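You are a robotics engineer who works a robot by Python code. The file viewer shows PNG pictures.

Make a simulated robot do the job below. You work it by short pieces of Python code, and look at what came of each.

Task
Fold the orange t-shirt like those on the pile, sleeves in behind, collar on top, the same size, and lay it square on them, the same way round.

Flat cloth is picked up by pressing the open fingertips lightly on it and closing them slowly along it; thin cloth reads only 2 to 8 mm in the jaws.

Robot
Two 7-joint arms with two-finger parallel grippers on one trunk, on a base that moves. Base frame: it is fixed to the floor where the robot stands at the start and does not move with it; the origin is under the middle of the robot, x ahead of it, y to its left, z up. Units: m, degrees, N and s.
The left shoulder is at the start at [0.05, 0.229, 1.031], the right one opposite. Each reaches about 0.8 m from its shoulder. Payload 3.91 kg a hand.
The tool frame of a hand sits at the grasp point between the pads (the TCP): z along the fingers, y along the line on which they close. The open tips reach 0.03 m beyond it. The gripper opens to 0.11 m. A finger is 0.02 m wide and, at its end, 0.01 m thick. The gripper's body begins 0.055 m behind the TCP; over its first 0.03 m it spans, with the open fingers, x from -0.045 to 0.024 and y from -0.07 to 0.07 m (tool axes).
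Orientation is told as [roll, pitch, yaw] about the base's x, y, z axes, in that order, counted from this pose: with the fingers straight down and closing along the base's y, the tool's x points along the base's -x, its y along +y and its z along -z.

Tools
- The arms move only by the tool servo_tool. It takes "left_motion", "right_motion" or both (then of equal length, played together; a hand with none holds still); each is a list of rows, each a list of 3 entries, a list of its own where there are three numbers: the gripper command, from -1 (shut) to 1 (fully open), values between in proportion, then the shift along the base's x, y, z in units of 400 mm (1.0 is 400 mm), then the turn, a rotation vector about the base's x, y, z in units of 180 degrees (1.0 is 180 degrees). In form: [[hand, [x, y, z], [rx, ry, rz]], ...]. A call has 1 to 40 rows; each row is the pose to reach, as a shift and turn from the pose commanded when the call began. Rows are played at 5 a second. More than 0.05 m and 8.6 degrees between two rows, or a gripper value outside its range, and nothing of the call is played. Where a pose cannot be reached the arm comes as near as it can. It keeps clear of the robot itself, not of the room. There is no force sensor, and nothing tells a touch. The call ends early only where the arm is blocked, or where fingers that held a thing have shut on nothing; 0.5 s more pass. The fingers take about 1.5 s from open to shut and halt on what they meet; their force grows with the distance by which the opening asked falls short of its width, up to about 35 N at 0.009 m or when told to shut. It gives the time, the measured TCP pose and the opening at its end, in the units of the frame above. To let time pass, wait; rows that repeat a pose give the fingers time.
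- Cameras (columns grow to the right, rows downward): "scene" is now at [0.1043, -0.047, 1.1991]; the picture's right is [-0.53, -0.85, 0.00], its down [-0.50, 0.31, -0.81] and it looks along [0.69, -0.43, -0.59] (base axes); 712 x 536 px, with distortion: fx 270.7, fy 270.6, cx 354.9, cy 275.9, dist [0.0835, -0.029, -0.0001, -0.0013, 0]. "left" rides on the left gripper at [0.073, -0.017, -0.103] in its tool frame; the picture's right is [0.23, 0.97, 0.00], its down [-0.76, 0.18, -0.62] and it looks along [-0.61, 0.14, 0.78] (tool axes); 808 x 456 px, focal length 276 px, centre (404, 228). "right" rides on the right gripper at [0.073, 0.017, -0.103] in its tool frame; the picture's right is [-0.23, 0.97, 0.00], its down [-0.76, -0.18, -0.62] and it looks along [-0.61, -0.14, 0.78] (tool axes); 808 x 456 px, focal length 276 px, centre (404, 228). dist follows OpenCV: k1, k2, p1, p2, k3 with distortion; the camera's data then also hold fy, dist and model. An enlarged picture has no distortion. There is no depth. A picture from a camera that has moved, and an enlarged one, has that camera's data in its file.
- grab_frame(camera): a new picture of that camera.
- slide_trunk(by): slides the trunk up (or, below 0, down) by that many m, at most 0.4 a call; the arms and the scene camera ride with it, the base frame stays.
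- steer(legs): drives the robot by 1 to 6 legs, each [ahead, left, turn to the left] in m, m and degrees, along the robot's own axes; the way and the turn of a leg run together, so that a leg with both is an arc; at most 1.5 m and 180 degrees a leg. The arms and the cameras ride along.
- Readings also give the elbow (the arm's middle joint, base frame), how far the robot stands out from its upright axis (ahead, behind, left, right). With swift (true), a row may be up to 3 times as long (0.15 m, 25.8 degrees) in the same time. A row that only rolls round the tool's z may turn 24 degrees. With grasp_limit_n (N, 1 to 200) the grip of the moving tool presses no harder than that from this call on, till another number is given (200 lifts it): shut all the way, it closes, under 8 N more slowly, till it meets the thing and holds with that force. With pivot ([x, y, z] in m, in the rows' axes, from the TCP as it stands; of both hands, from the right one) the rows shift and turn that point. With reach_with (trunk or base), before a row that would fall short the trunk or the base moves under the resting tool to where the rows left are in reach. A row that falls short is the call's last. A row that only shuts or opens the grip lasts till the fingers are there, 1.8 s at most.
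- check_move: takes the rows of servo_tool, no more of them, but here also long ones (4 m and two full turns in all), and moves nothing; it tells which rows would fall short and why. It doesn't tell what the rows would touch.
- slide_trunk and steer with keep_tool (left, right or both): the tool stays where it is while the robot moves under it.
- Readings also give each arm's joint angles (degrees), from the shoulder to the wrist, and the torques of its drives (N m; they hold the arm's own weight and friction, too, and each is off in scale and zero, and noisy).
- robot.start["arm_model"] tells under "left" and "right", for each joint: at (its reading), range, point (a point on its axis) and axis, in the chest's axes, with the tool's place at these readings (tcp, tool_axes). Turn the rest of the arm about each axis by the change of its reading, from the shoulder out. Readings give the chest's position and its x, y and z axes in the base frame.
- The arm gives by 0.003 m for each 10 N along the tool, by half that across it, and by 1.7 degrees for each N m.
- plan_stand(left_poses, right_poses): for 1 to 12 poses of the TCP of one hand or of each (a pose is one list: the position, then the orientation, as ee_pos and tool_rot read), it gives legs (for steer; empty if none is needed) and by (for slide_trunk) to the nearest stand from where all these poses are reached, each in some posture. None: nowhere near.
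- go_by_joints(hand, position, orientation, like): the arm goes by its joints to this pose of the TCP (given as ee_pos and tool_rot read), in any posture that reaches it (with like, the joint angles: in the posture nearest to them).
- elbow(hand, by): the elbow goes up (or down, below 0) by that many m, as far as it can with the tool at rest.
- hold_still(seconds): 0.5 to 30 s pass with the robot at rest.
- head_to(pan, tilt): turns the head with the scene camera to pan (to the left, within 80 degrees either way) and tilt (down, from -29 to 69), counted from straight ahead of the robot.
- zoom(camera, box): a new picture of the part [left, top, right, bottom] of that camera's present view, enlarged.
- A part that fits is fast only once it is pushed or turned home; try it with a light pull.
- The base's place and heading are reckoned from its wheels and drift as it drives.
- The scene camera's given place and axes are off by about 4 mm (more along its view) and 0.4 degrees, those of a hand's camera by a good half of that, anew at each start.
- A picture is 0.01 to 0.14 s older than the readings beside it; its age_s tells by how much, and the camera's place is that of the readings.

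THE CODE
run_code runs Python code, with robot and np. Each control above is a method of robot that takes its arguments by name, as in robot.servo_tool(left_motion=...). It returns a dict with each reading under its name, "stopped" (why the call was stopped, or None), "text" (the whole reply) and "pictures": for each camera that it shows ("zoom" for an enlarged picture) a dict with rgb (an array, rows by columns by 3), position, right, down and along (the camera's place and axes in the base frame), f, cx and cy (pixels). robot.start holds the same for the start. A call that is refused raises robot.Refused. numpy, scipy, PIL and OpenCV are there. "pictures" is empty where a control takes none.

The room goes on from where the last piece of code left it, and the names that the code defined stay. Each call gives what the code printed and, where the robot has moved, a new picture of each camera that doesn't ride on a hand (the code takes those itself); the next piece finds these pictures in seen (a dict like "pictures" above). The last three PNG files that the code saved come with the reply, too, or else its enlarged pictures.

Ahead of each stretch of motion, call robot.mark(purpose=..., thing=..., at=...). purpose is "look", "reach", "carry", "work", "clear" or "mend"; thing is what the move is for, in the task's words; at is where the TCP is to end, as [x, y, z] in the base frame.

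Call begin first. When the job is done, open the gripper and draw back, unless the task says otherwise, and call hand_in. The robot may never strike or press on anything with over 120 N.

Request:
begin()

```text
The code runs in /workdir/runs/start0.
time: 0.0
left_ee_pos: [0.4153, -0.0198, 1.03]
left_tool_rot: [-0.2, -0.2, 0.0]
left_finger_gap: 0.11
left_joint angles: [118.0, 10.1, -90.8, 84.2, 117.0, -96.4, 75.4]
left_joint torques: [11.26, 0.92, 7.75, -1.92, 0.17, 0.28, 0.05]
left_elbow: [0.3231, 0.2639, 1.1761]
right_ee_pos: [0.32, -0.3564, 1.0904]
right_tool_rot: [-0.1, -0.4, 0.5]
right_finger_gap: 0.11
right_joint angles: [159.2, 69.8, -121.6, 108.8, -57.8, 115.1, -140.7]
right_joint torques: [6.63, -7.78, 4.3, -2.52, 0.15, 0.08, 0.02]
right_elbow: [0.1031, -0.5142, 1.1431]
trunk travel left (down, up): [-0.251, 0.252]
robot x, y, heading: [0.0014, 0.0014, -0.1]
stands out: [0.46, 0.3, 0.32, 0.58]
chest position: [-0.0, 0.0, 1.0313]
chest axes: [[1.0, 0.0, 0.0], [0.0, 1.0, 0.0], [0.0, 0.0, 1.0]]
head pan, tilt: [-32.0, 36.0]
at 0 s; pictures: scene
```

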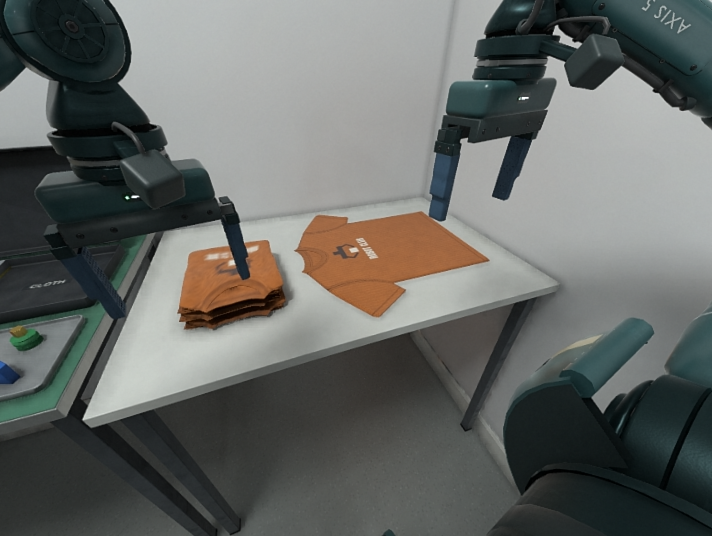

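```python
from PIL import Image
import cv2
print(robot.start.keys())
print(robot.start['arm_model'])
s=robot.start['pictures']['scene']
print({k:v for k,v in s.items() if k!='rgb'})
r=robot.zoom(camera='scene',box=[160,190,320,350]); z1=r['pictures']['zoom']; Image.fromarray(z1['rgb']).save('z1.png')
print({k:v for k,v in z1.items() if k!='rgb'}, z1['rgb'].shape)
r=robot.zoom(camera='scene',box=[280,170,510,340]); z2=r['pictures']['zoom']; Image.fromarray(z2['rgb']).save('z2.png')
L=robot.grab_frame(camera='left')['pictures']['left']; R=robot.grab_frame(camera='right')['pictures']['right']
Image.fromarray(np.vstack([L['rgb'],R['rgb']])).save('h.png')
print({k:v for k,v in L.items() if k!='rgb'})
print({k:v for k,v in R.items() if k!='rgb'})
```

```text
dict_keys(['stopped', 'text', 'time', 'left_ee_pos', 'left_tool_rot', 'left_finger_gap', 'left_joint angles', 'left_joint torques', 'left_elbow', 'right_ee_pos', 'right_tool_rot', 'right_finger_gap', 'right_joint angles', 'right_joint torques', 'right_elbow', 'trunk travel left (down, up)', 'robot x, y, heading', 'stands out', 'chest position', 'chest axes', 'head pan, tilt', 'pictures', 'arm_model'])
{'left': {'at': [118.03, 10.11, -90.84, 84.17, 116.95, -96.44, 75.44], 'range': [[-66.0, 170.0], [-23.0, 147.0], [-147.0, 147.0], [2.0, 144.0], [-164.0, 164.0], [-115.0, 115.0], [-172.0, 172.0]], 'point': [[0.05, 0.1646, 0.0], [0.05, 0.229, 0.0], [0.1308, 0.2453, 0.043], [0.3226, 0.2637, 0.1448], [0.3635, 0.1769, 0.165], [0.4144, -0.0192, 0.1887], [0.4146, -0.0194, 0.1337]], 'axis': [[0.0, -1.0, 0.0], [-0.4699, 0.0, 0.8827], [-0.869, -0.1755, -0.4626], [0.4676, 0.0144, -0.8838], [-0.2492, 0.9615, -0.1161], [-0.9679, -0.2512, -0.0034], [-0.0043, 0.003, 1.0]], 'slides': [False, False, False, False, False, False, False], 'tcp':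 [0.4152, -0.0198, -0.0013], 'tool_axes': [[-1.0, 0.0001, -0.0043], [0.0001, 1.0, -0.003], [0.0043, -0.003, -1.0]]}, 'right': {'at': [159.2, 69.81, -121.6, 108.78, -57.85, 115.12, -140.67], 'range': [[-66.0, 170.0], [-23.0, 147.0], [-147.0, 147.0], [2.0, 144.0], [-164.0, 164.0], [-115.0, 115.0], [-172.0, 172.0]], 'point': [[0.05, -0.1646, 0.0], [0.05, -0.229, 0.0], [0.0614, -0.3163, 0.03], [0.1035, -0.5141, 0.1112], [0.1773, -0.4742, 0.162], [0.3187, -0.3558, 0.2492], [0.319, -0.356, 0.1942]], 'axis': [[0.0, -1.0, 0.0], [0.9348, 0.0, -0.3551], [0.1226, -0.9386, 0.3226], [-0.6215, 0.1809, 0.7622], [0.6931, 0.5805, 0.4274], [-0.6399, 0.7684, -0.006], [0.0062, -0.0026, -1.0]], 'slides': [False, False, False, False, False, False, False], 'tcp': [0.3199, -0.3563, 0.0592], 'tool_axes': [[-0.9999, -0.008, -0.0062], [-0.008, 1.0, -0.0026], [0.0062, -0.0026, -1.0]]}}
{'position': array([ 0.1043, -0.047 ,  1.1991]), 'right': array([-0.5306, -0.8476,  0.    ]), 'down': array([-0.4985,  0.3121, -0.8088]), 'along': array([ 0.6855, -0.4292, -0.5881]), 'f': 270.7, 'cx': 354.9, 'cy': 275.9, 'fy': 270.6, 'dist': array([ 0.0835, -0.029 , -0.0001, -0.0013,  0.    ]), 'model': 'radial', 'age_s': 0.047}
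{'position': array([ 0.1043, -0.047 ,  1.1991]), 'right': array([-0.5306, -0.8476,  0.    ]), 'down': array([-0.4985,  0.3121, -0.8088]), 'along': array([ 0.6855, -0.4292, -0.5881]), 'f': 919.0, 'cx': 733.7, 'cy': 289.0, 'age_s': 0.047} (539, 712, 3)
{'position': array([ 0.3416, -0.0358,  1.1326]), 'right': array([-0.227 ,  0.9739, -0.0049]), 'down': array([0.7591, 0.1801, 0.6256]), 'along': array([ 0.6101,  0.1383, -0.7801]), 'f': 275.6, 'cx': 404.0, 'cy': 228.0, 'age_s': 0.056}
{'position': array([ 0.2457, -0.3392,  1.1935]), 'right': array([ 0.2196,  0.9756, -0.0019]), 'down': array([ 0.7591, -0.1696,  0.6285]), 'along': array([ 0.6128, -0.1394, -0.7778]), 'f': 275.6, 'cx': 404.0, 'cy': 228.0, 'age_s': 0.046}
at 0 s; pictures: z1.png, z2.png, h.png
```

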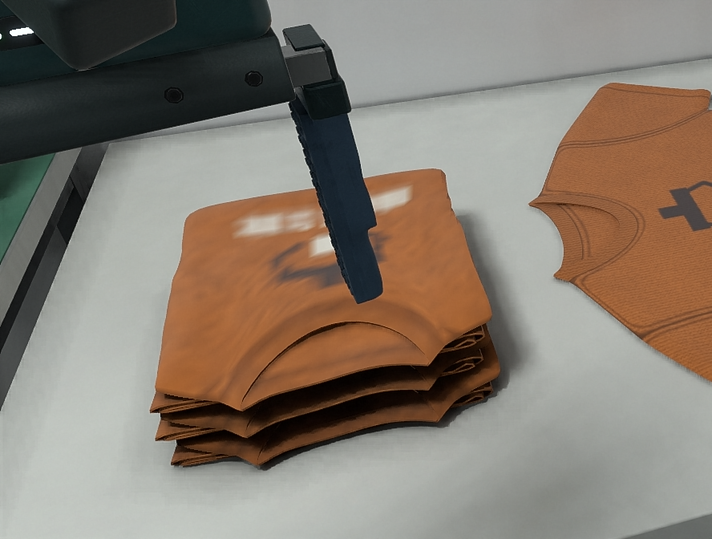

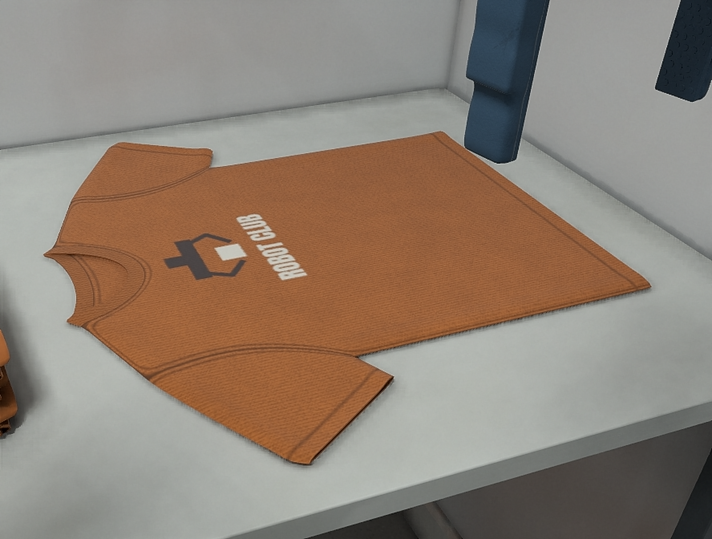

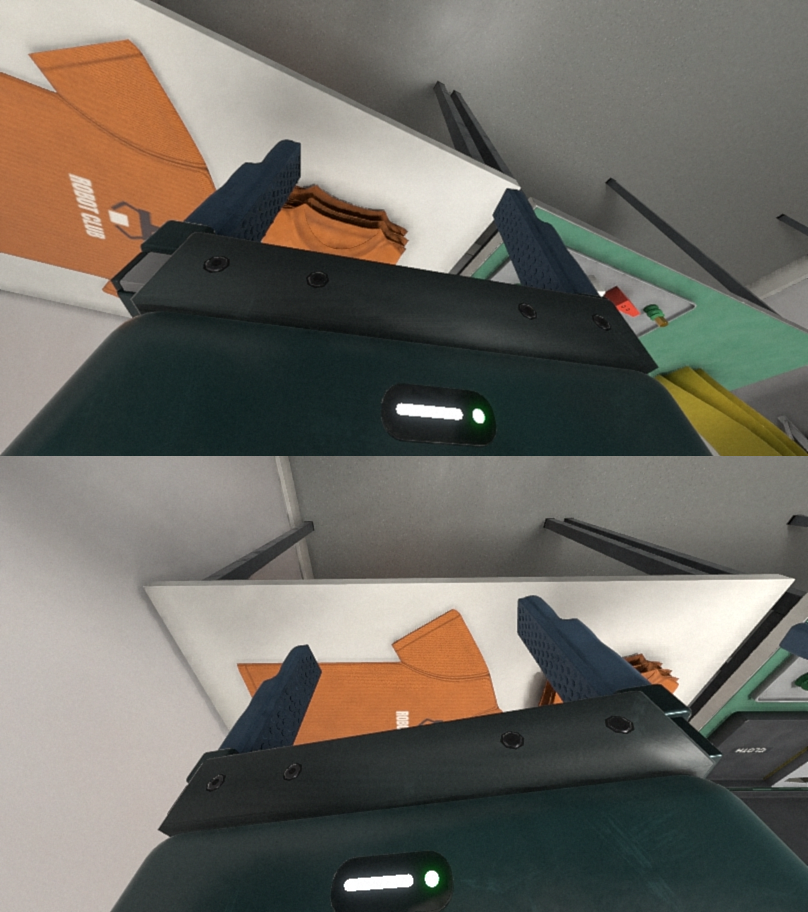

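```python
def ray(p,u,v):
    if 'dist' in p and p.get('dist') is not None and np.any(p['dist']):
        K=np.array([[p['f'],0,p['cx']],[0,p.get('fy',p['f']),p['cy']],[0,0,1]])
        xy=cv2.undistortPoints(np.array([[[u,v]]],float),K,np.array(p['dist'],float))[0,0]
    else: xy=[(u-p['cx'])/p['f'],(v-p['cy'])/p['f']]
    d=p['right']*xy[0]+p['down']*xy[1]+p['along']; return np.array(p['position']),d/np.linalg.norm(d)
def onz(p,u,v,z):
    o,d=ray(p,u,v); return o+d*(z-o[2])/d[2]
def proj(p,P):
    P=np.atleast_2d(P)-p['position']; x=P@p['right']/(P@p['along']); y=P@p['down']/(P@p['along'])
    if 'dist' in p and np.any(p['dist']):
        k1,k2,p1,p2,k3=p['dist']; r2=x*x+y*y; rad=1+k1*r2+k2*r2*r2+k3*r2**3
        x,y=x*rad+2*p1*x*y+p2*(r2+2*x*x), y*rad+p1*(r2+2*y*y)+2*p2*x*y
    return np.stack([x*p['f']+p['cx'],y*p.get('fy',p['f'])+p['cy']],-1)
def tri(*obs):
    A=np.zeros((3,3));b=np.zeros(3);rs=[]
    for p,u,v in obs:
        o,d=ray(p,u,v);M=np.eye(3)-np.outer(d,d);A+=M;b+=M@o;rs.append((o,M))
    P=np.linalg.solve(A,b);return P.round(4),[round(float(np.linalg.norm(M@(P-o))),4) for o,M in rs]
S0=s;L0=L;R0=R
print('sleeve out',tri((z2,311,464),(L,134,40),(R,455,609-456)))
print('sleeve in',tri((z2,394,377),(L,29,54),(R,392,645-456)))
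print('armpit',tri((z2,359,357),(L,56,93),(R,402,662-456)))
print('hem near',tri((z2,651,287),(R,237,664-456)))
print('table nl',tri((S0,83,419),(L,518,188),(R,793,579-456)))
print('table nr',tri((S0,559,284),(R,145,587-456)))
a=robot.zoom(camera='left',box=[0,0,300,300])['pictures']['zoom'];Image.fromarray(a['rgb']).save('z1.png')
b=robot.zoom(camera='left',box=[260,150,440,280])['pictures']['zoom'];Image.fromarray(b['rgb']).save('z2.png')
c=robot.zoom(camera='scene',box=[170,270,300,345])['pictures']['zoom'];Image.fromarray(c['rgb']).save('z3.png')
```

```text
sleeve out (array([ 0.4303, -0.305 ,  0.7918]), [0.0064, 0.0025, 0.0048])
sleeve in (array([ 0.469 , -0.4133,  0.7948]), [0.0046, 0.001, 0.0045])
armpit (array([ 0.5046, -0.4056,  0.7953]), [0.0069, 0.0015, 0.0057])
hem near (array([ 0.4492, -0.6926,  0.7906]), [0.0047, 0.0047])
table nl (array([0.4966, 0.1707, 0.7898]), [0.0039, 0.0061, 0.0038])
table nr (array([ 0.3005, -0.753 ,  0.7817]), [0.0033, 0.0033])
at 0 s; pictures: z1.png, z2.png, z3.png
```

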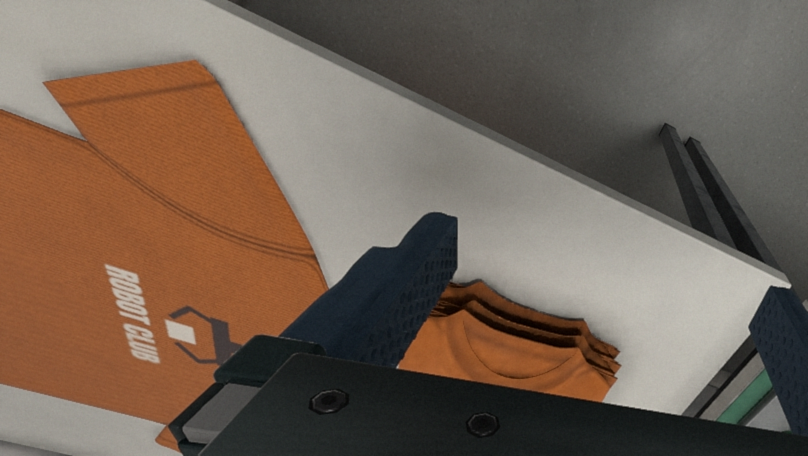

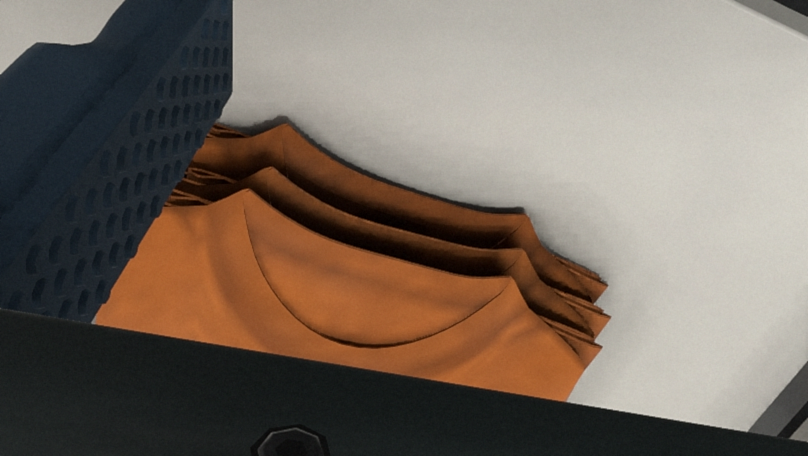

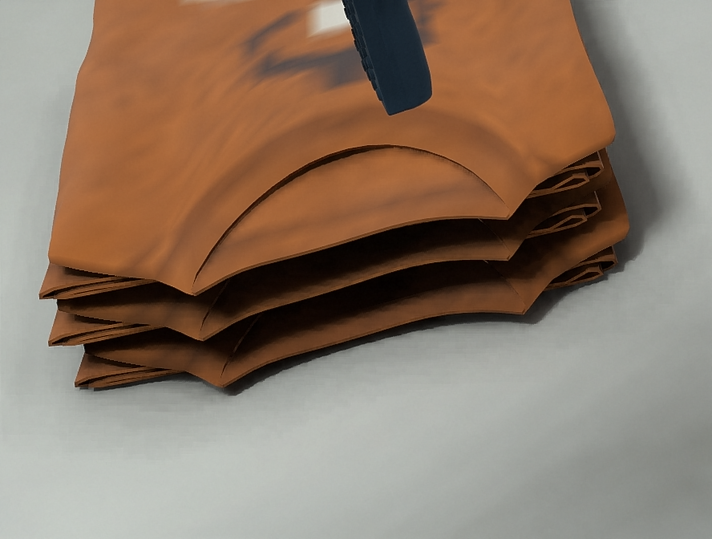

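```python
def topview(p,z,xr=(0.25,1.05),yr=(-0.9,0.3),res=0.001,grid=0.05,name=None):
    xs=np.arange(xr[1],xr[0],-res); ys=np.arange(yr[1],yr[0],-res)
    X,Y=np.meshgrid(xs,ys,indexing='ij'); P=np.stack([X,Y,np.full_like(X,z)],-1).reshape(-1,3)
    uv=proj(p,P).reshape(X.shape+(2,)).astype(np.float32)
    im=cv2.remap(np.ascontiguousarray(p['rgb']),uv[...,0],uv[...,1],cv2.INTER_CUBIC)
    if grid:
        ov=im.copy()
        for x in np.arange(np.ceil(xr[0]/grid)*grid,xr[1],grid):
            r=int(round((xr[1]-x)/res)); cv2.line(ov,(0,r),(im.shape[1],r),(0,0,255),1); cv2.putText(im,'%.2f'%x,(0,r),0,0.4,(0,255,0),1);cv2.putText(ov,'%.2f'%x,(0,r),0,0.4,(0,255,0),1)
        for y in np.arange(np.ceil(yr[0]/grid)*grid,yr[1],grid):
            c=int(round((yr[1]-y)/res)); cv2.line(ov,(c,0),(c,im.shape[0]),(0,0,255),1); cv2.putText(im,'%.2f'%y,(c,12),0,0.4,(0,255,0),1);cv2.putText(ov,'%.2f'%y,(c,12),0,0.4,(0,255,0),1)
        im=cv2.addWeighted(im,0.75,ov,0.25,0)
    if name: Image.fromarray(im).save(name)
    return im
zz=robot.zoom(camera='scene',box=[70,150,580,440])['pictures']['zoom']
topview(zz,0.79,name='t.png');
pts={'slvN_out':(311,464),'slvN_in':(394,377),'pitN':(359,357),'hemN':(651,287),'hemF':(442,131),'pitF':(210,168),'slvF_in':(213,150),'slvF_out':(120,143),'shF':(72,202),'neckF':(44,255),'neckN':(68,321),'shN':(149,378),'collarfront':(149,270)}
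for k,(u,v) in pts.items(): print(k,onz(z2,u,v,0.793).round(3))
print('pile top neck L',tri((c,196,294),(b,513,277)))
print('pile top neck R',tri((c,508,219),(b,247,189)))
print('pile bot neck L',tri((c,223,387),(b,524,208)))
print('pile bot neck R',tri((c,525,313),(b,287,117)))
print('pile mid neck L',tri((c,204,339),(b,524,249)))
print('pile top corner L',tri((c,40,297),(b,602,347)))
for k,(u,v) in {'NL':(156,390),'NR':(492,319),'FR':(443,170),'FL':(186,215),'nl':(242,410),'nr':(429,366)}.items(): print(k,onz(z1,u,v,0.84).round(3))
```

```text
slvN_out [ 0.424 -0.308  0.793]
slvN_in [ 0.466 -0.416  0.793]
pitN [ 0.499 -0.41   0.793]
hemN [ 0.443 -0.69   0.793]
hemF [ 0.796 -0.776  0.793]
pitF [ 0.855 -0.486  0.793]
slvF_in [ 0.895 -0.514  0.793]
slvF_out [ 0.97  -0.432  0.793]
shF [ 0.861 -0.324  0.793]
neckF [ 0.776 -0.26   0.793]
neckN [ 0.665 -0.236  0.793]
shN [ 0.563 -0.259  0.793]
collarfront [ 0.701 -0.33   0.793]
pile top neck L (array([ 0.5926, -0.0124,  0.8237]), [0.0004, 0.0004])
pile top neck R (array([ 0.5691, -0.117 ,  0.8286]), [0.0014, 0.0014])
pile bot neck L (array([ 0.5827, -0.0106,  0.7877]), [0.0016, 0.0016])
pile bot neck R (array([ 0.5576, -0.1122,  0.7923]), [0.0007, 0.0007])
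pile mid neck L (array([ 0.5931, -0.0091,  0.803 ]), [0.0003, 0.0003])
pile top corner L (array([0.6285, 0.0345, 0.8171]), [0.0011, 0.0011])
NL [0.616 0.026 0.84 ]
NR [ 0.577 -0.162  0.84 ]
FR [ 0.786 -0.197  0.84 ]
FL [ 0.82  -0.012  0.84 ]
nl [ 0.572 -0.013  0.84 ]
nr [ 0.553 -0.114  0.84 ]
at 0 s; pictures: t.png
```

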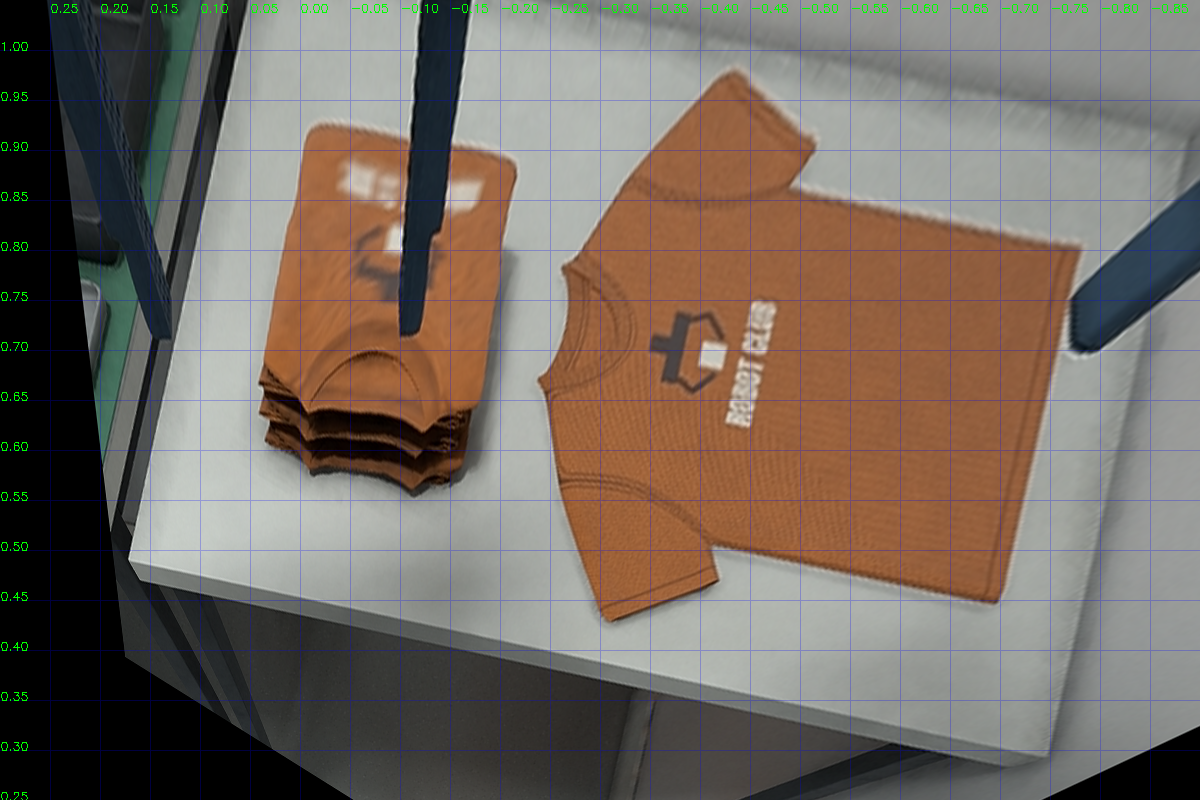

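```python
import os
print(os.cpu_count())
th=np.radians(-12.0); U=np.array([np.cos(th),np.sin(th),0]); V=np.array([-np.sin(th),np.cos(th),0]); Z=np.array([0,0,1.])
def T(P): P=np.asarray(P); return np.stack([P@U,P@V,P[...,2]],-1)
def B(u,v,z): return U*u+V*v+Z*z
for k,(u,v) in pts.items(): print(k,T(onz(z2,u,v,0.793)).round(3))
for k,(u,v) in {'NL':(156,390),'NR':(492,319),'FR':(443,170),'FL':(186,215),'nl':(242,410),'nr':(429,366)}.items(): print(k,T(onz(z1,u,v,0.828)).round(3))
for k,(u,v,z) in {'tNL':(83,419,.79),'tNR':(559,284,.79),'tFR':(424,197,.79),'tFL':(163,232,.79),'wallfloor1':(411,336,0),'wallfloor2':(470,420,0),'wallfloor3':(505,470,0),'leg':(466,429,0),'legL':(235,531,0)}.items(): print(k,T(onz(S0,u,v,z)).round(3))
print('R wall',T(onz(R0,300,570-456,0)).round(3),T(onz(R0,288,470-456,0)).round(3),'leg',T(onz(R0,310,526-456,0)).round(3))
r=robot.check_move(left_motion=[[1,[0.5,0,-0.5],[0,0,0]]]);print(r)
a=robot.zoom(camera='scene',box=[240,275,300,320])['pictures']['zoom'];Image.fromarray(a['rgb']).save('z1.png')
a=robot.zoom(camera='scene',box=[285,235,345,280])['pictures']['zoom'];Image.fromarray(a['rgb']).save('z2.png')
a=robot.zoom(camera='scene',box=[355,275,415,320])['pictures']['zoom'];Image.fromarray(a['rgb']).save('z3.png')
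```

```text
2
slvN_out [ 0.479 -0.213  0.793]
slvN_in [ 0.542 -0.31   0.793]
pitN [ 0.574 -0.297  0.793]
hemN [ 0.576 -0.583  0.793]
hemF [ 0.94  -0.593  0.793]
pitF [ 0.938 -0.298  0.793]
slvF_in [ 0.982 -0.316  0.793]
slvF_out [ 1.038 -0.221  0.793]
shF [ 0.91  -0.138  0.793]
neckF [ 0.813 -0.093  0.793]
neckN [ 0.7   -0.093  0.793]
shN [ 0.605 -0.136  0.793]
collarfront [ 0.754 -0.177  0.793]
NL [0.613 0.16  0.828]
NR [ 0.614 -0.039  0.828]
FR [ 0.833 -0.029  0.828]
FL [0.827 0.165 0.828]
nl [0.577 0.11  0.828]
nr [0.58  0.005 0.828]
tNL [0.445 0.27  0.79 ]
tNR [ 0.442 -0.664  0.79 ]
tFR [ 1.071 -0.685  0.79 ]
tFL [1.07  0.271 0.79 ]
wallfloor1 [ 0.999 -0.691  0.   ]
wallfloor2 [ 0.508 -0.693 -0.   ]
wallfloor3 [ 0.32  -0.694  0.   ]
leg [ 0.484 -0.653  0.   ]
legL [ 0.486  0.247 -0.   ]
R wall [ 0.659 -0.721  0.   ] [ 0.329 -0.68   0.   ] leg [ 0.498 -0.643  0.   ]
{'stopped': None, 'text': 'left hand would fall short: row 1 (row 1: the arm is stretched; short by 0.008 m and 0.0 degrees; no clear posture reaches the last pose from here; it does with the base 0.1 m ahead and 0.0 to the left; it does with the tool turned by [0.0, -30.0, 0.0] degrees about the base axes; with reach_with the robot looks for a place from which the rows are in reach)', 'left hand would fall short': 'row 1 (row 1: the arm is stretched; short by 0.008 m and 0.0 degrees; no clear posture reaches the last pose from here; it does with the base 0.1 m ahead and 0.0 to the left; it does with the tool turned by [0.0, -30.0, 0.0] degrees about the base axes; with reach_with the robot looks for a place from which the rows are in reach)', 'pictures': {}}
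at 0 s; pictures: scene, z1.png, z2.png, z3.png
```

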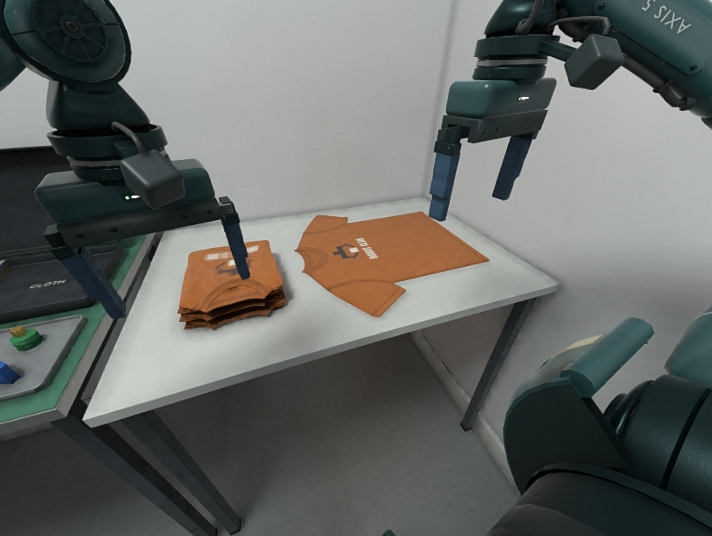

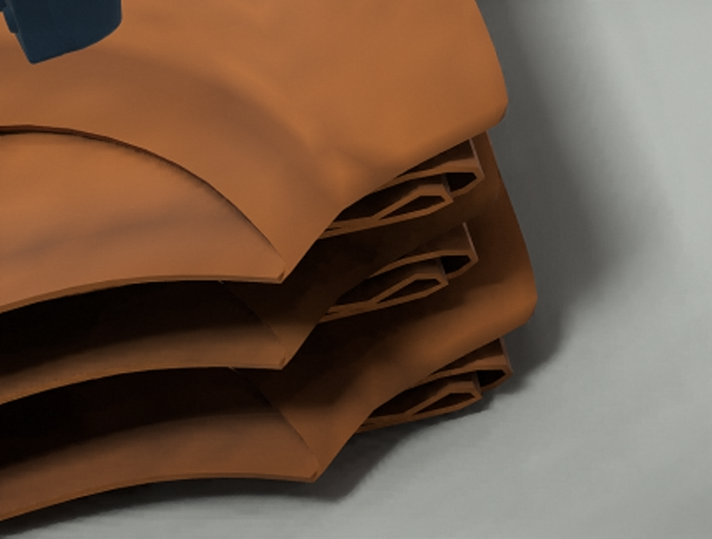

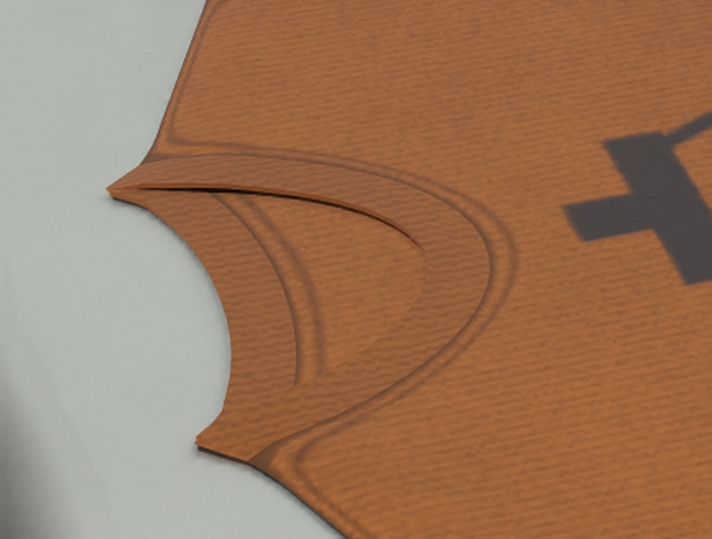

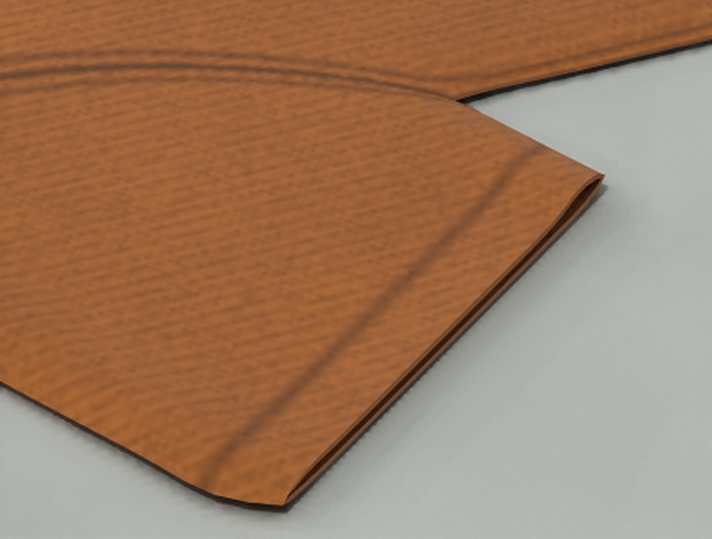

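```python
from scipy.spatial.transform import Rotation as Rot
from scipy.optimize import least_squares
AM=robot.start['arm_model']
def fk(hand,q):
    m=AM[hand]; Rm=np.eye(3); t=np.zeros(3); ps=[]
    for i in range(7):
        a=np.array(m['axis'][i]);a=a/np.linalg.norm(a);p=np.array(m['point'][i])
        ps.append(Rm@p+t)
        Ri=Rot.from_rotvec(a*np.radians(q[i]-m['at'][i])).as_matrix()
        t=Rm@(p-Ri@p)+t; Rm=Rm@Ri
    return Rm@np.array(m['tcp'])+t, Rm@np.array(m['tool_axes']).T, np.array(ps)
R_DOWN=np.diag([-1.,1,-1])
def Rtool(rpy): return Rot.from_euler('xyz',rpy,degrees=True).as_matrix()@R_DOWN
def ik(hand,p,Rm,q0,w=1e-4,extra=None):
    rg=np.array(AM[hand]['range'])
    def f(q):
        a,b,ps=fk(hand,q)
        r=[(a-p),Rot.from_matrix(b@Rm.T).as_rotvec()*0.2,w*np.radians(q-q0)]
        if extra: r.append(extra(ps))
        return np.concatenate(r)
    s=least_squares(f,np.clip(q0,rg[:,0]+.1,rg[:,1]-.1),bounds=(rg[:,0],rg[:,1]),x_scale=30,max_nfev=60)
    return s.x,np.linalg.norm(s.fun[:6])
qR=np.array(AM['right']['at']);qL=np.array(AM['left']['at'])
for h in ['left','right']:
    a,b,ps=fk(h,AM[h]['at']); print(h,np.linalg.norm(ps[3]-ps[1]),np.linalg.norm(ps[5]-ps[3]),np.linalg.norm(a-ps[5]))
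# null space scan for right arm
def scan(hand,stand,zc,P,yaw,q0):
    u0,v0,hd=stand; Rb=Rot.from_euler('z',hd,degrees=True).as_matrix()
    p=Rb.T@(np.array(P)-np.array([u0,v0,zc])); Rm=Rb.T@Rtool([0,0,yaw]); out=[]
    sh=np.array(AM[hand]['point'][1]); wr=p+np.array([0,0,0.19]); n=(wr-sh)/np.linalg.norm(wr-sh)
    e1=np.cross(n,[0,0,1]);e1/=np.linalg.norm(e1); e2=np.cross(e1,n)
    if hand=='left': e1=-e1
    for sw in range(-90,91,30):
        d=e1*np.cos(np.radians(sw))+e2*np.sin(np.radians(sw)); nn=np.cross(n,d)
        q,e=ik(hand,p,Rm,q0,extra=lambda ps:np.array([0.3*(ps[3]-sh)@nn,min(0,(ps[3]-sh)@d)]))
        el=Rb@fk(hand,q)[2][3]+np.array([u0,v0,zc])
        out.append((sw,round(e,3),el.round(2).tolist(),q.round(0).tolist()))
    return out
for zc in (1.03,1.18):
  for P in ([0.855,-0.57,0.82],[0.66,-0.57,1.02],[0.66,-0.57,0.82]):
    print(zc,P)
    for o in scan('right',(0.27,-0.2,0),zc,P,-90,np.array([90,40,-60,70,-57,90,-90.])): print('  ',o)
```

```text
left 0.3106153408960994 0.30064407527839293 0.1900026315607234
right 0.3106601036502757 0.3006890919205418 0.19000444731637203
1.03 [0.855, -0.57, 0.82]
   (-90, np.float64(0.005), [0.58, -0.53, 0.9], [59.0, 19.0, -5.0, 56.0, -164.0, 115.0, -97.0])
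   (-60, np.float64(0.0), [0.57, -0.56, 0.91], [60.0, 27.0, -20.0, 58.0, -147.0, 113.0, -89.0])
   (-30, np.float64(0.0), [0.56, -0.61, 0.96], [70.0, 38.0, -51.0, 58.0, -118.0, 102.0, -79.0])
   (0, np.float64(0.0), [0.56, -0.63, 1.02], [88.0, 43.0, -89.0, 58.0, -91.0, 88.0, -75.0])
   (30, np.float64(0.0), [0.57, -0.61, 1.08], [105.0, 39.0, -127.0, 58.0, -64.0, 74.0, -79.0])
   (60, np.float64(0.002), [0.58, -0.58, 1.11], [112.0, 32.0, -147.0, 57.0, -47.0, 68.0, -84.0])
   (90, np.float64(0.018), [0.58, -0.6, 1.02], [88.0, 36.0, -89.0, 46.0, -91.0, 92.0, -81.0])
1.03 [0.66, -0.57, 1.02]
   (-90, np.float64(0.016), [0.45, -0.71, 1.09], [116.0, 67.0, -88.0, 100.0, -74.0, 115.0, -53.0])
   (-60, np.float64(0.013), [0.44, -0.71, 1.07], [105.0, 69.0, -76.0, 103.0, -77.0, 115.0, -53.0])
   (-30, np.float64(0.007), [0.43, -0.72, 1.07], [107.0, 71.0, -77.0, 104.0, -77.0, 115.0, -53.0])
   (0, np.float64(0.0), [0.41, -0.71, 1.12], [140.0, 69.0, -118.0, 103.0, -69.0, 105.0, -57.0])
   (30, np.float64(0.006), [0.39, -0.69, 1.19], [161.0, 59.0, -147.0, 102.0, -59.0, 94.0, -63.0])
   (60, np.float64(0.017), [0.4, -0.68, 1.2], [159.0, 55.0, -147.0, 100.0, -57.0, 94.0, -63.0])
   (90, np.float64(0.022), [0.41, -0.67, 1.2], [158.0, 53.0, -147.0, 99.0, -57.0, 94.0, -64.0])
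1.03 [0.66, -0.57, 0.82]
   (-90, np.float64(0.014), [0.42, -0.68, 0.88], [27.0, 55.0, -13.0, 112.0, -114.0, 115.0, -61.0])
   (-60, np.float64(0.012), [0.41, -0.68, 0.87], [23.0, 55.0, -9.0, 114.0, -115.0, 115.0, -62.0])
   (-30, np.float64(0.0), [0.41, -0.7, 0.9], [28.0, 60.0, -16.0, 113.0, -110.0, 113.0, -59.0])
   (0, np.float64(0.0), [0.4, -0.73, 1.02], [82.0, 78.0, -84.0, 113.0, -93.0, 88.0, -54.0])
   (30, np.float64(0.005), [0.42, -0.71, 1.11], [134.0, 68.0, -147.0, 112.0, -81.0, 72.0, -55.0])
   (60, np.float64(0.019), [0.44, -0.7, 1.12], [132.0, 63.0, -147.0, 110.0, -78.0, 72.0, -55.0])
   (90, np.float64(0.02), [0.43, -0.72, 1.02], [83.0, 73.0, -86.0, 110.0, -92.0, 92.0, -53.0])
1.18 [0.855, -0.57, 0.82]
   (-90, np.float64(0.002), [0.56, -0.52, 1.01], [50.0, 17.0, -6.0, 44.0, -164.0, 95.0, -98.0])
   (-60, np.float64(0.0), [0.56, -0.54, 1.01], [51.0, 23.0, -19.0, 45.0, -151.0, 93.0, -93.0])
   (-30, np.float64(0.0), [0.56, -0.58, 1.05], [58.0, 32.0, -50.0, 45.0, -124.0, 85.0, -85.0])
   (0, np.float64(0.0), [0.57, -0.6, 1.09], [70.0, 36.0, -85.0, 45.0, -97.0, 74.0, -81.0])
   (30, np.float64(0.0), [0.58, -0.59, 1.14], [84.0, 34.0, -120.0, 45.0, -68.0, 63.0, -82.0])
   (60, np.float64(0.001), [0.6, -0.56, 1.17], [91.0, 27.0, -147.0, 45.0, -43.0, 55.0, -89.0])
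   (90, np.float64(0.007), [0.6, -0.55, 1.16], [89.0, 25.0, -147.0, 40.0, -41.0, 58.0, -91.0])
1.18 [0.66, -0.57, 1.02]
   (-90, np.float64(0.014), [0.43, -0.7, 1.08], [43.0, 63.0, -26.0, 111.0, -102.0, 115.0, -56.0])
   (-60, np.float64(0.012), [0.42, -0.7, 1.07], [36.0, 62.0, -18.0, 113.0, -104.0, 115.0, -57.0])
   (-30, np.float64(0.002), [0.42, -0.71, 1.08], [39.0, 65.0, -22.0, 113.0, -101.0, 115.0, -56.0])
   (0, np.float64(0.0), [0.4, -0.73, 1.2], [103.0, 78.0, -98.0, 113.0, -86.0, 92.0, -55.0])
   (30, np.float64(0.007), [0.41, -0.71, 1.27], [142.0, 67.0, -147.0, 112.0, -76.0, 79.0, -56.0])
   (60, np.float64(0.02), [0.43, -0.7, 1.29], [140.0, 62.0, -147.0, 110.0, -73.0, 78.0, -56.0])
   (90, np.float64(0.026), [0.44, -0.69, 1.29], [139.0, 61.0, -147.0, 108.0, -72.0, 78.0, -56.0])
1.18 [0.66, -0.57, 0.82]
   (-90, np.float64(0.008), [0.38, -0.52, 0.89], [9.0, 16.0, 14.0, 104.0, -164.0, 115.0, -99.0])
   (-60, np.float64(0.0), [0.38, -0.58, 0.91], [8.0, 28.0, 4.0, 104.0, -151.0, 112.0, -87.0])
   (-30, np.float64(0.0), [0.38, -0.67, 0.99], [11.0, 51.0, -17.0, 104.0, -128.0, 97.0, -68.0])
   (0, np.float64(0.0), [0.41, -0.71, 1.09], [41.0, 70.0, -63.0, 104.0, -110.0, 75.0, -57.0])
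   (30, np.float64(0.0), [0.46, -0.7, 1.2], [102.0, 65.0, -139.0, 104.0, -95.0, 52.0, -51.0])
   (60, np.float64(0.011), [0.49, -0.69, 1.21], [107.0, 58.0, -147.0, 102.0, -89.0, 49.0, -50.0])
   (90, np.float64(0.021), [0.51, -0.68, 1.21], [106.0, 55.0, -147.0, 100.0, -87.0, 49.0, -50.0])
at 0 s; pictures: none, as the robot has not moved
```

```python
robot.mark(purpose='look',thing='room between robot and table',at=[0.415,-0.02,1.03])
r=robot.head_to(pan=-12,tilt=66)
print(r['text'])
```

```text
time: 1.4
left_ee_pos: [0.4153, -0.0198, 1.03]
left_tool_rot: [-0.2, -0.2, 0.0]
left_finger_gap: 0.11
left_joint angles: [118.0, 10.1, -90.8, 84.2, 117.0, -96.4, 75.4]
left_joint torques: [11.46, 0.51, 7.76, -2.02, 0.19, 0.22, 0.12]
left_elbow: [0.3231, 0.2639, 1.1761]
right_ee_pos: [0.32, -0.3564, 1.0904]
right_tool_rot: [-0.1, -0.4, 0.5]
right_finger_gap: 0.11
right_joint angles: [159.2, 69.8, -121.6, 108.8, -57.8, 115.1, -140.7]
right_joint torques: [6.51, -7.99, 4.17, -2.7, 0.13, 0.05, 0.0]
right_elbow: [0.1031, -0.5142, 1.1431]
trunk travel left (down, up): [-0.251, 0.252]
robot x, y, heading: [0.0014, 0.0014, -0.1]
stands out: [0.46, 0.3, 0.32, 0.58]
chest position: [-0.0, 0.0, 1.0313]
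chest axes: [[1.0, 0.0, 0.0], [0.0, 1.0, 0.0], [0.0, 0.0, 1.0]]
head pan, tilt: [-12.0, 66.0]
at 1 s; pictures: scene
```

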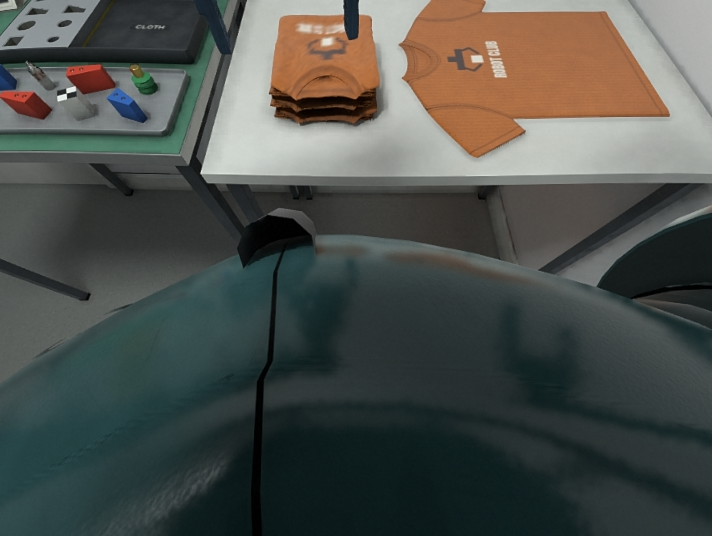

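```python
def topT(p,z,ur=(0.42,1.1),vr=(-0.72,0.28),res=0.001,grid=0.05,name=None):
    us=np.arange(ur[1],ur[0],-res); vs=np.arange(vr[1],vr[0],-res)
    X,Y=np.meshgrid(us,vs,indexing='ij'); P=(X[...,None]*U+Y[...,None]*V+z*Z).reshape(-1,3)
    uv=proj(p,P).reshape(X.shape+(2,)).astype(np.float32)
    uv[((P-p['position'])@p['along']).reshape(X.shape)<0.02]=-10
    im=cv2.remap(np.ascontiguousarray(p['rgb']),uv[...,0],uv[...,1],cv2.INTER_CUBIC)
    if grid:
        ov=im.copy()
        for x in np.arange(np.ceil(ur[0]/grid)*grid,ur[1],grid):
            r=int(round((ur[1]-x)/res)); cv2.line(ov,(0,r),(im.shape[1],r),(0,0,255),1)
            for I in (im,ov): cv2.putText(I,'%.2f'%x,(0,r),0,0.4,(0,120,0),1)
        for y in np.arange(np.ceil(vr[0]/grid)*grid,vr[1],grid):
            c=int(round((vr[1]-y)/res)); cv2.line(ov,(c,0),(c,im.shape[0]),(0,0,255),1)
            for I in (im,ov): cv2.putText(I,'%.2f'%y,(c,12),0,0.4,(0,120,0),1)
        im=cv2.addWeighted(im,0.75,ov,0.25,0)
    if name: Image.fromarray(im).save(name)
    return im
def zm(cam,box,name=None):
    p=robot.zoom(camera=cam,box=[int(x) for x in box])['pictures']['zoom']
    if name: Image.fromarray(p['rgb']).save(name)
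    return p
S1=seen['scene']
zp=zm('scene',[245,5,405,130],'z1.png')
topT(zp,0.828,ur=(0.52,0.88),vr=(-0.1,0.22),res=0.0005,name='t.png')
def summ(hand,stand,zc,P,yaw):
    q0=np.array([90,40,-60,70,-57,90,-90.]) if hand=='right' else np.array([90,30,-80,84,100,-96,0.])
    o=[x for x in scan(hand,stand,zc,P,yaw,q0) if x[1]<0.0015]
    print(hand,zc,P,[(x[0],x[2][1],x[3][5],x[3][6]) for x in o])
st=(0.25,-0.07,-20)
for zc in (1.03,1.13):
    for P in ([0.657,-0.572,0.82],[0.72,-0.572,1.03],[0.52,-0.572,0.82],[0.72,-0.572,0.82],[0.53,-0.572,1.03]): summ('right',st,zc,P,-90)
    for P in ([0.657,-0.135,0.82],[0.72,-0.135,1.03],[0.52,-0.135,0.82],[0.53,-0.135,1.03]): summ('left',st,zc,P,-90)
```

```text
right 1.03 [0.657, -0.572, 0.82] [(-30, -0.56, 106.0, -89.0), (0, -0.58, 88.0, -85.0), (30, -0.56, 71.0, -88.0)]
right 1.03 [0.72, -0.572, 1.03] [(-30, -0.49, 115.0, -104.0), (0, -0.49, 108.0, -103.0), (30, -0.48, 101.0, -105.0), (60, -0.46, 97.0, -109.0)]
right 1.03 [0.52, -0.572, 0.82] [(-30, -0.59, 112.0, -83.0), (0, -0.61, 88.0, -78.0)]
right 1.03 [0.72, -0.572, 0.82] [(-60, -0.49, 110.0, -105.0), (-30, -0.52, 101.0, -96.0), (0, -0.54, 88.0, -93.0), (30, -0.53, 76.0, -96.0), (60, -0.5, 69.0, -102.0)]
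right 1.03 [0.53, -0.572, 1.03] [(0, -0.6, 107.0, -81.0)]
left 1.03 [0.657, -0.135, 0.82] [(-30, 0.15, -113.0, 4.0), (0, 0.16, -88.0, 9.0), (30, 0.14, -64.0, 6.0), (60, 0.07, -42.0, -9.0)]
left 1.03 [0.72, -0.135, 1.03] [(0, 0.15, -107.0, -6.0), (30, 0.15, -88.0, -16.0), (60, 0.11, -75.0, -32.0)]
left 1.03 [0.52, -0.135, 0.82] [(-30, 0.11, -115.0, 32.0), (0, 0.12, -88.0, 37.0), (30, 0.09, -61.0, 36.0), (60, 0.04, -35.0, 23.0)]
left 1.03 [0.53, -0.135, 1.03] [(0, 0.12, -106.0, 33.0), (30, 0.16, -85.0, 18.0), (60, 0.15, -69.0, -3.0)]
right 1.13 [0.657, -0.572, 0.82] [(-60, -0.49, 107.0, -104.0), (-30, -0.54, 95.0, -92.0), (0, -0.57, 79.0, -86.0), (30, -0.56, 62.0, -88.0)]
right 1.13 [0.72, -0.572, 1.03] [(-30, -0.52, 110.0, -97.0), (0, -0.53, 98.0, -94.0), (30, -0.51, 87.0, -98.0), (60, -0.49, 81.0, -103.0)]
right 1.13 [0.52, -0.572, 0.82] [(-30, -0.56, 101.0, -88.0), (0, -0.61, 80.0, -79.0), (30, -0.61, 56.0, -78.0)]
right 1.13 [0.72, -0.572, 0.82] [(-60, -0.47, 97.0, -107.0), (-30, -0.51, 90.0, -99.0), (0, -0.52, 79.0, -96.0), (30, -0.52, 68.0, -98.0), (60, -0.49, 61.0, -104.0)]
right 1.13 [0.53, -0.572, 1.03] [(0, -0.61, 98.0, -79.0)]
left 1.13 [0.657, -0.135, 0.82] [(-30, 0.16, -102.0, -2.0), (0, 0.16, -80.0, 8.0), (30, 0.11, -56.0, 10.0), (60, 0.04, -35.0, 3.0)]
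left 1.13 [0.72, -0.135, 1.03] [(0, 0.16, -98.0, -4.0), (30, 0.15, -77.0, -11.0), (60, 0.1, -60.0, -27.0)]
left 1.13 [0.52, -0.135, 0.82] [(-30, 0.14, -104.0, 24.0), (0, 0.11, -80.0, 36.0), (30, 0.05, -54.0, 43.0), (60, -0.02, -28.0, 45.0)]
left 1.13 [0.53, -0.135, 1.03] [(0, 0.12, -97.0, 34.0), (30, 0.13, -72.0, 24.0), (60, 0.11, -51.0, 5.0)]
at 1 s; pictures: z1.png, t.png
```

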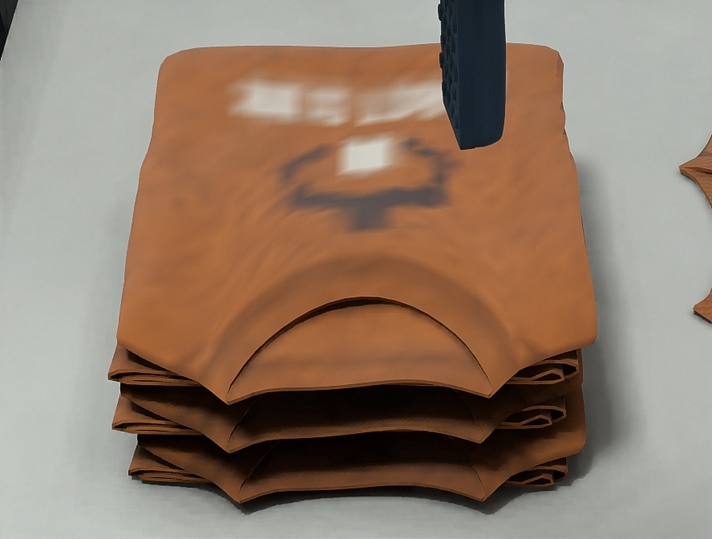

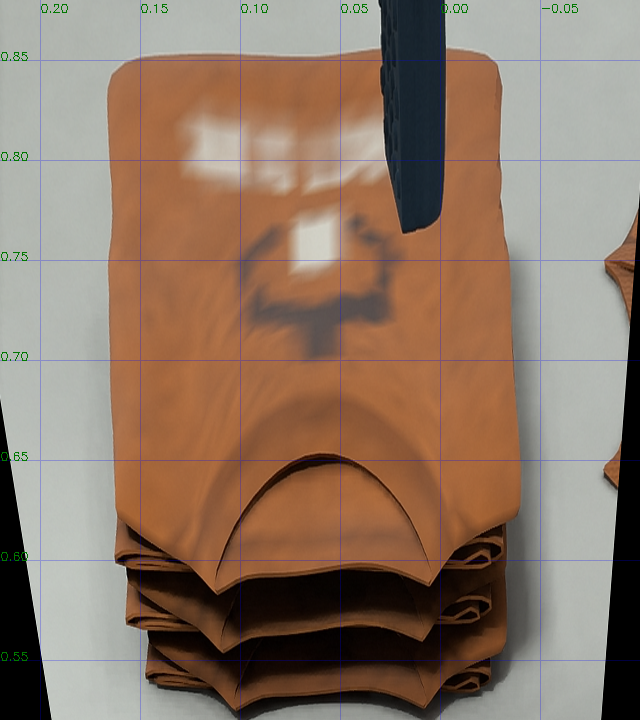

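```python
from scipy.interpolate import CubicSpline, PchipInterpolator
ST={'last':r}
def upd(r,show=True):
    ST['last']=r
    if show: status(r)
    return r
def status(r):
    print('t',r['time'],'stopped',r['stopped'],'base',r['robot x, y, heading'],'chest z',r['chest position'][2])
    for h in ('left','right'):
        print(' ',h,'uvz',T(np.array(r[h+'_ee_pos'])).round(4),'rot',r[h+'_tool_rot'],'gap',r[h+'_finger_gap'],'elbow',T(np.array(r[h+'_elbow'])).round(3),'q',r[h+'_joint angles'])
def meas(h,r=None):
    r=r or ST['last']; return np.array(r[h+'_ee_pos']),Rtool(r[h+'_tool_rot'])
CMD={}
def sync():
    for h in ('left','right'):
        p,Rm=meas(h); CMD[h]=[p,Rm,CMD[h][2] if h in CMD else 0.11]
def gcmd(g): return float(np.clip(g/0.055-1,-1,1))
def RT(yaw,tilt_v=0,tilt_u=0):
    # yaw in table axes, then lean about table v and u
    return Rot.from_rotvec(U*np.radians(tilt_u)).as_matrix()@Rot.from_rotvec(V*np.radians(tilt_v)).as_matrix()@Rtool([0,0,yaw-12])
def ease(n,k=1.0):
    t=np.arange(1,n+1)/n; return k*(0.5-0.5*np.cos(np.pi*t))+(1-k)*t
def rows_from(h,poses):
    p0,R0_,_=CMD[h]
    return [[gcmd(g),((p-p0)/0.4).tolist(),(Rot.from_matrix(Rm@R0_.T).as_rotvec()/np.pi).tolist()] for p,Rm,g in poses]
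def path(h,way,n,k=1.0,ts=None):
    # way: list of (p,R,g); smooth through them
    way=[tuple(CMD[h])]+list(way); P=np.array([w[0] for w in way]); 
    rv=np.array([Rot.from_matrix(w[1]@way[0][1].T).as_rotvec() for w in way]); G=np.array([w[2] for w in way])
    if ts is None:
        d=np.linalg.norm(np.diff(P,axis=0),axis=1)+0.1*np.linalg.norm(np.diff(rv,axis=0),axis=1)+1e-4; ts=np.r_[0,np.cumsum(d)]/d.sum()
    s=ease(n,k); f=lambda A:PchipInterpolator(ts,A)(s)
    return [(p,Rot.from_rotvec(w).as_matrix()@way[0][1],g) for p,w,g in zip(f(P),f(rv),f(G))]
def play(L=None,R=None,check=False,show=True,**kw):
    a={}
    if L is not None: a['left_motion']=rows_from('left',L)
    if R is not None: a['right_motion']=rows_from('right',R)
    if check: 
        t=robot.check_move(**a)['text']; print(t); return t
    r=robot.servo_tool(**a,**kw)
    if L is not None: CMD['left']=list(L[-1])
    if R is not None: CMD['right']=list(R[-1])
    if r['stopped'] or 'short' in r['text']: print('!!!',r['text'])
    return upd(r,show)
def hands(name='h.png'):
    L=robot.grab_frame(camera='left')['pictures']['left']; R=robot.grab_frame(camera='right')['pictures']['right']
    if name: Image.fromarray(np.vstack([L['rgb'],R['rgb']])).save(name)
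    return L,R
robot.mark(purpose='reach',thing='orange t-shirt',at=[0.405,0.078,0.98])
upd(robot.slide_trunk(by=0.1,keep_tool='both')); sync()
Lp=path('left',[(np.array([0.405,0.078,0.98]),Rtool([0,0,-70]),0.04)],14)
Rp=path('right',[(np.array([0.554,-0.333,0.98]),Rtool([0,0,-70]),0.04)],14)
t=play(Lp,Rp,check=True)
if 'short' not in t:
    play(Lp,Rp)
    upd(robot.head_to(pan=-12,tilt=48),False)
L1,R1=hands()
```

```text
t 3.5 stopped None base [0.0014, 0.0014, -0.1] chest z 1.1307
  left uvz [0.4102 0.0671 1.029 ] rot [-0.2, -0.2, 0.0] gap 0.11 elbow [0.276 0.337 1.233] q [109.8, 11.6, -97.3, 92.8, 109.1, -85.9, 79.3]
  right uvz [ 0.3867 -0.2823  1.0898] rot [-0.2, -0.3, 0.4] gap 0.11 elbow [ 0.2   -0.5    1.188] q [153.2, 79.9, -127.2, 121.6, -68.4, 106.3, -139.0]
every row is in reach
t 6.5 stopped None base [0.0014, 0.0014, -0.1] chest z 1.1321
  left uvz [0.38   0.1607 0.9812] rot [0.2, -0.1, -70.0] gap 0.0402 elbow [0.24  0.426 1.187] q [101.9, 30.1, -96.4, 108.9, 99.4, -86.2, 8.0]
  right uvz [ 0.6118 -0.2103  0.9812] rot [-0.1, 0.2, -70.0] gap 0.0402 elbow [ 0.356 -0.361  1.219] q [113.9, 42.6, -124.4, 71.9, -67.4, 79.5, -88.2]
at 8 s; pictures: scene, h.png
```

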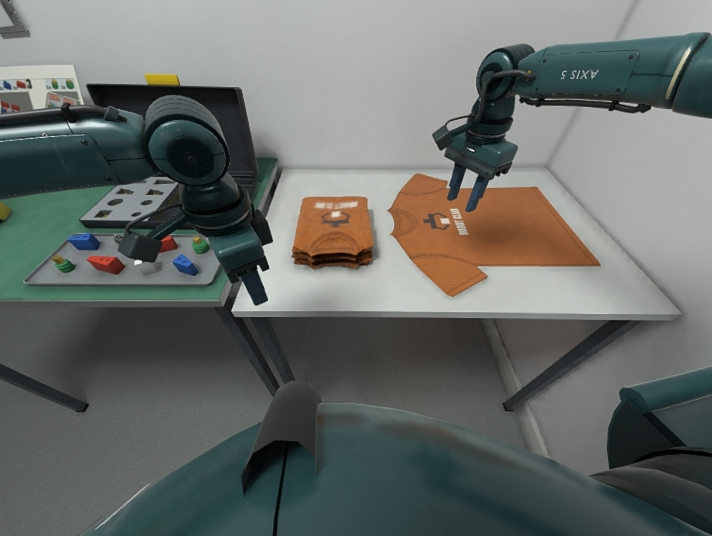

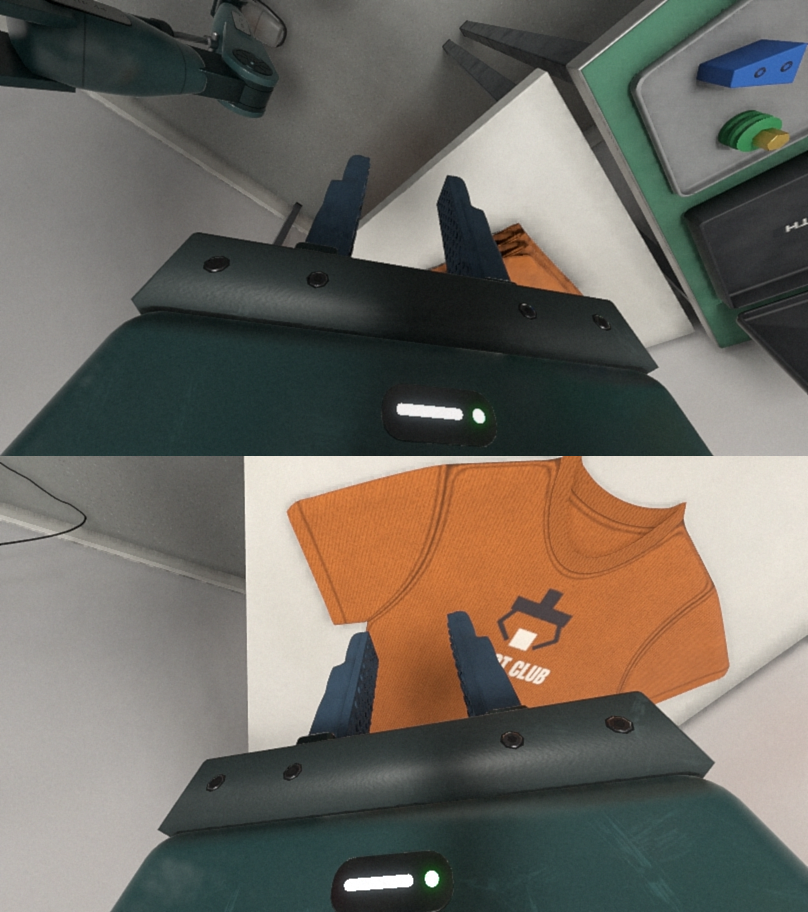

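```python
S2=seen['scene']
a=zm('left',[0,0,320,180],'z1.png')
def ony(p,u,v,y):
    o,d=ray(p,u,v); return o+d*(y-o[1])/d[1]
for (u,v) in [(279,75),(262,116),(200,97),(150,96),(90,94),(30,90),(0,88),(283,35)]:
    print((u,v),[ony(L1,u,v,y).round(3).tolist() for y in (0.08,0,-0.05)],onz(L1,u,v,0.2).round(3))
zs=zm('scene',[380,160,610,310],'z2.png')
zq=zm('scene',[280,185,390,275],'z3.png')
```

```text
(279, 75) [[0.323, 0.08, 0.914], [0.27, 0.0, 0.693], [0.236, -0.05, 0.555]] [ 0.151 -0.179  0.2  ]
(262, 116) [[0.334, 0.08, 0.966], [0.296, 0.0, 0.813], [0.271, -0.05, 0.717]] [ 0.142 -0.319  0.2  ]
(200, 97) [[0.316, 0.08, 0.977], [0.254, 0.0, 0.837], [0.216, -0.05, 0.75]] [-0.028 -0.364  0.2  ]
(150, 96) [[0.31, 0.08, 0.991], [0.239, 0.0, 0.87], [0.195, -0.05, 0.794]] [-0.152 -0.442  0.2  ]
(90, 94) [[0.303, 0.08, 1.004], [0.225, 0.0, 0.899], [0.175, -0.05, 0.833]] [-0.3   -0.533  0.2  ]
(30, 90) [[0.298, 0.08, 1.012], [0.212, 0.0, 0.919], [0.159, -0.05, 0.86]] [-0.446 -0.615  0.2  ]
(0, 88) [[0.296, 0.08, 1.016], [0.207, 0.0, 0.927], [0.152, -0.05, 0.872]] [-0.518 -0.656  0.2  ]
(283, 35) [[0.299, 0.08, 0.839], [0.215, 0.0, 0.52], [0.162, -0.05, 0.32]] [ 0.131 -0.08   0.2  ]
at 8 s; pictures: z1.png, z2.png, z3.png
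```

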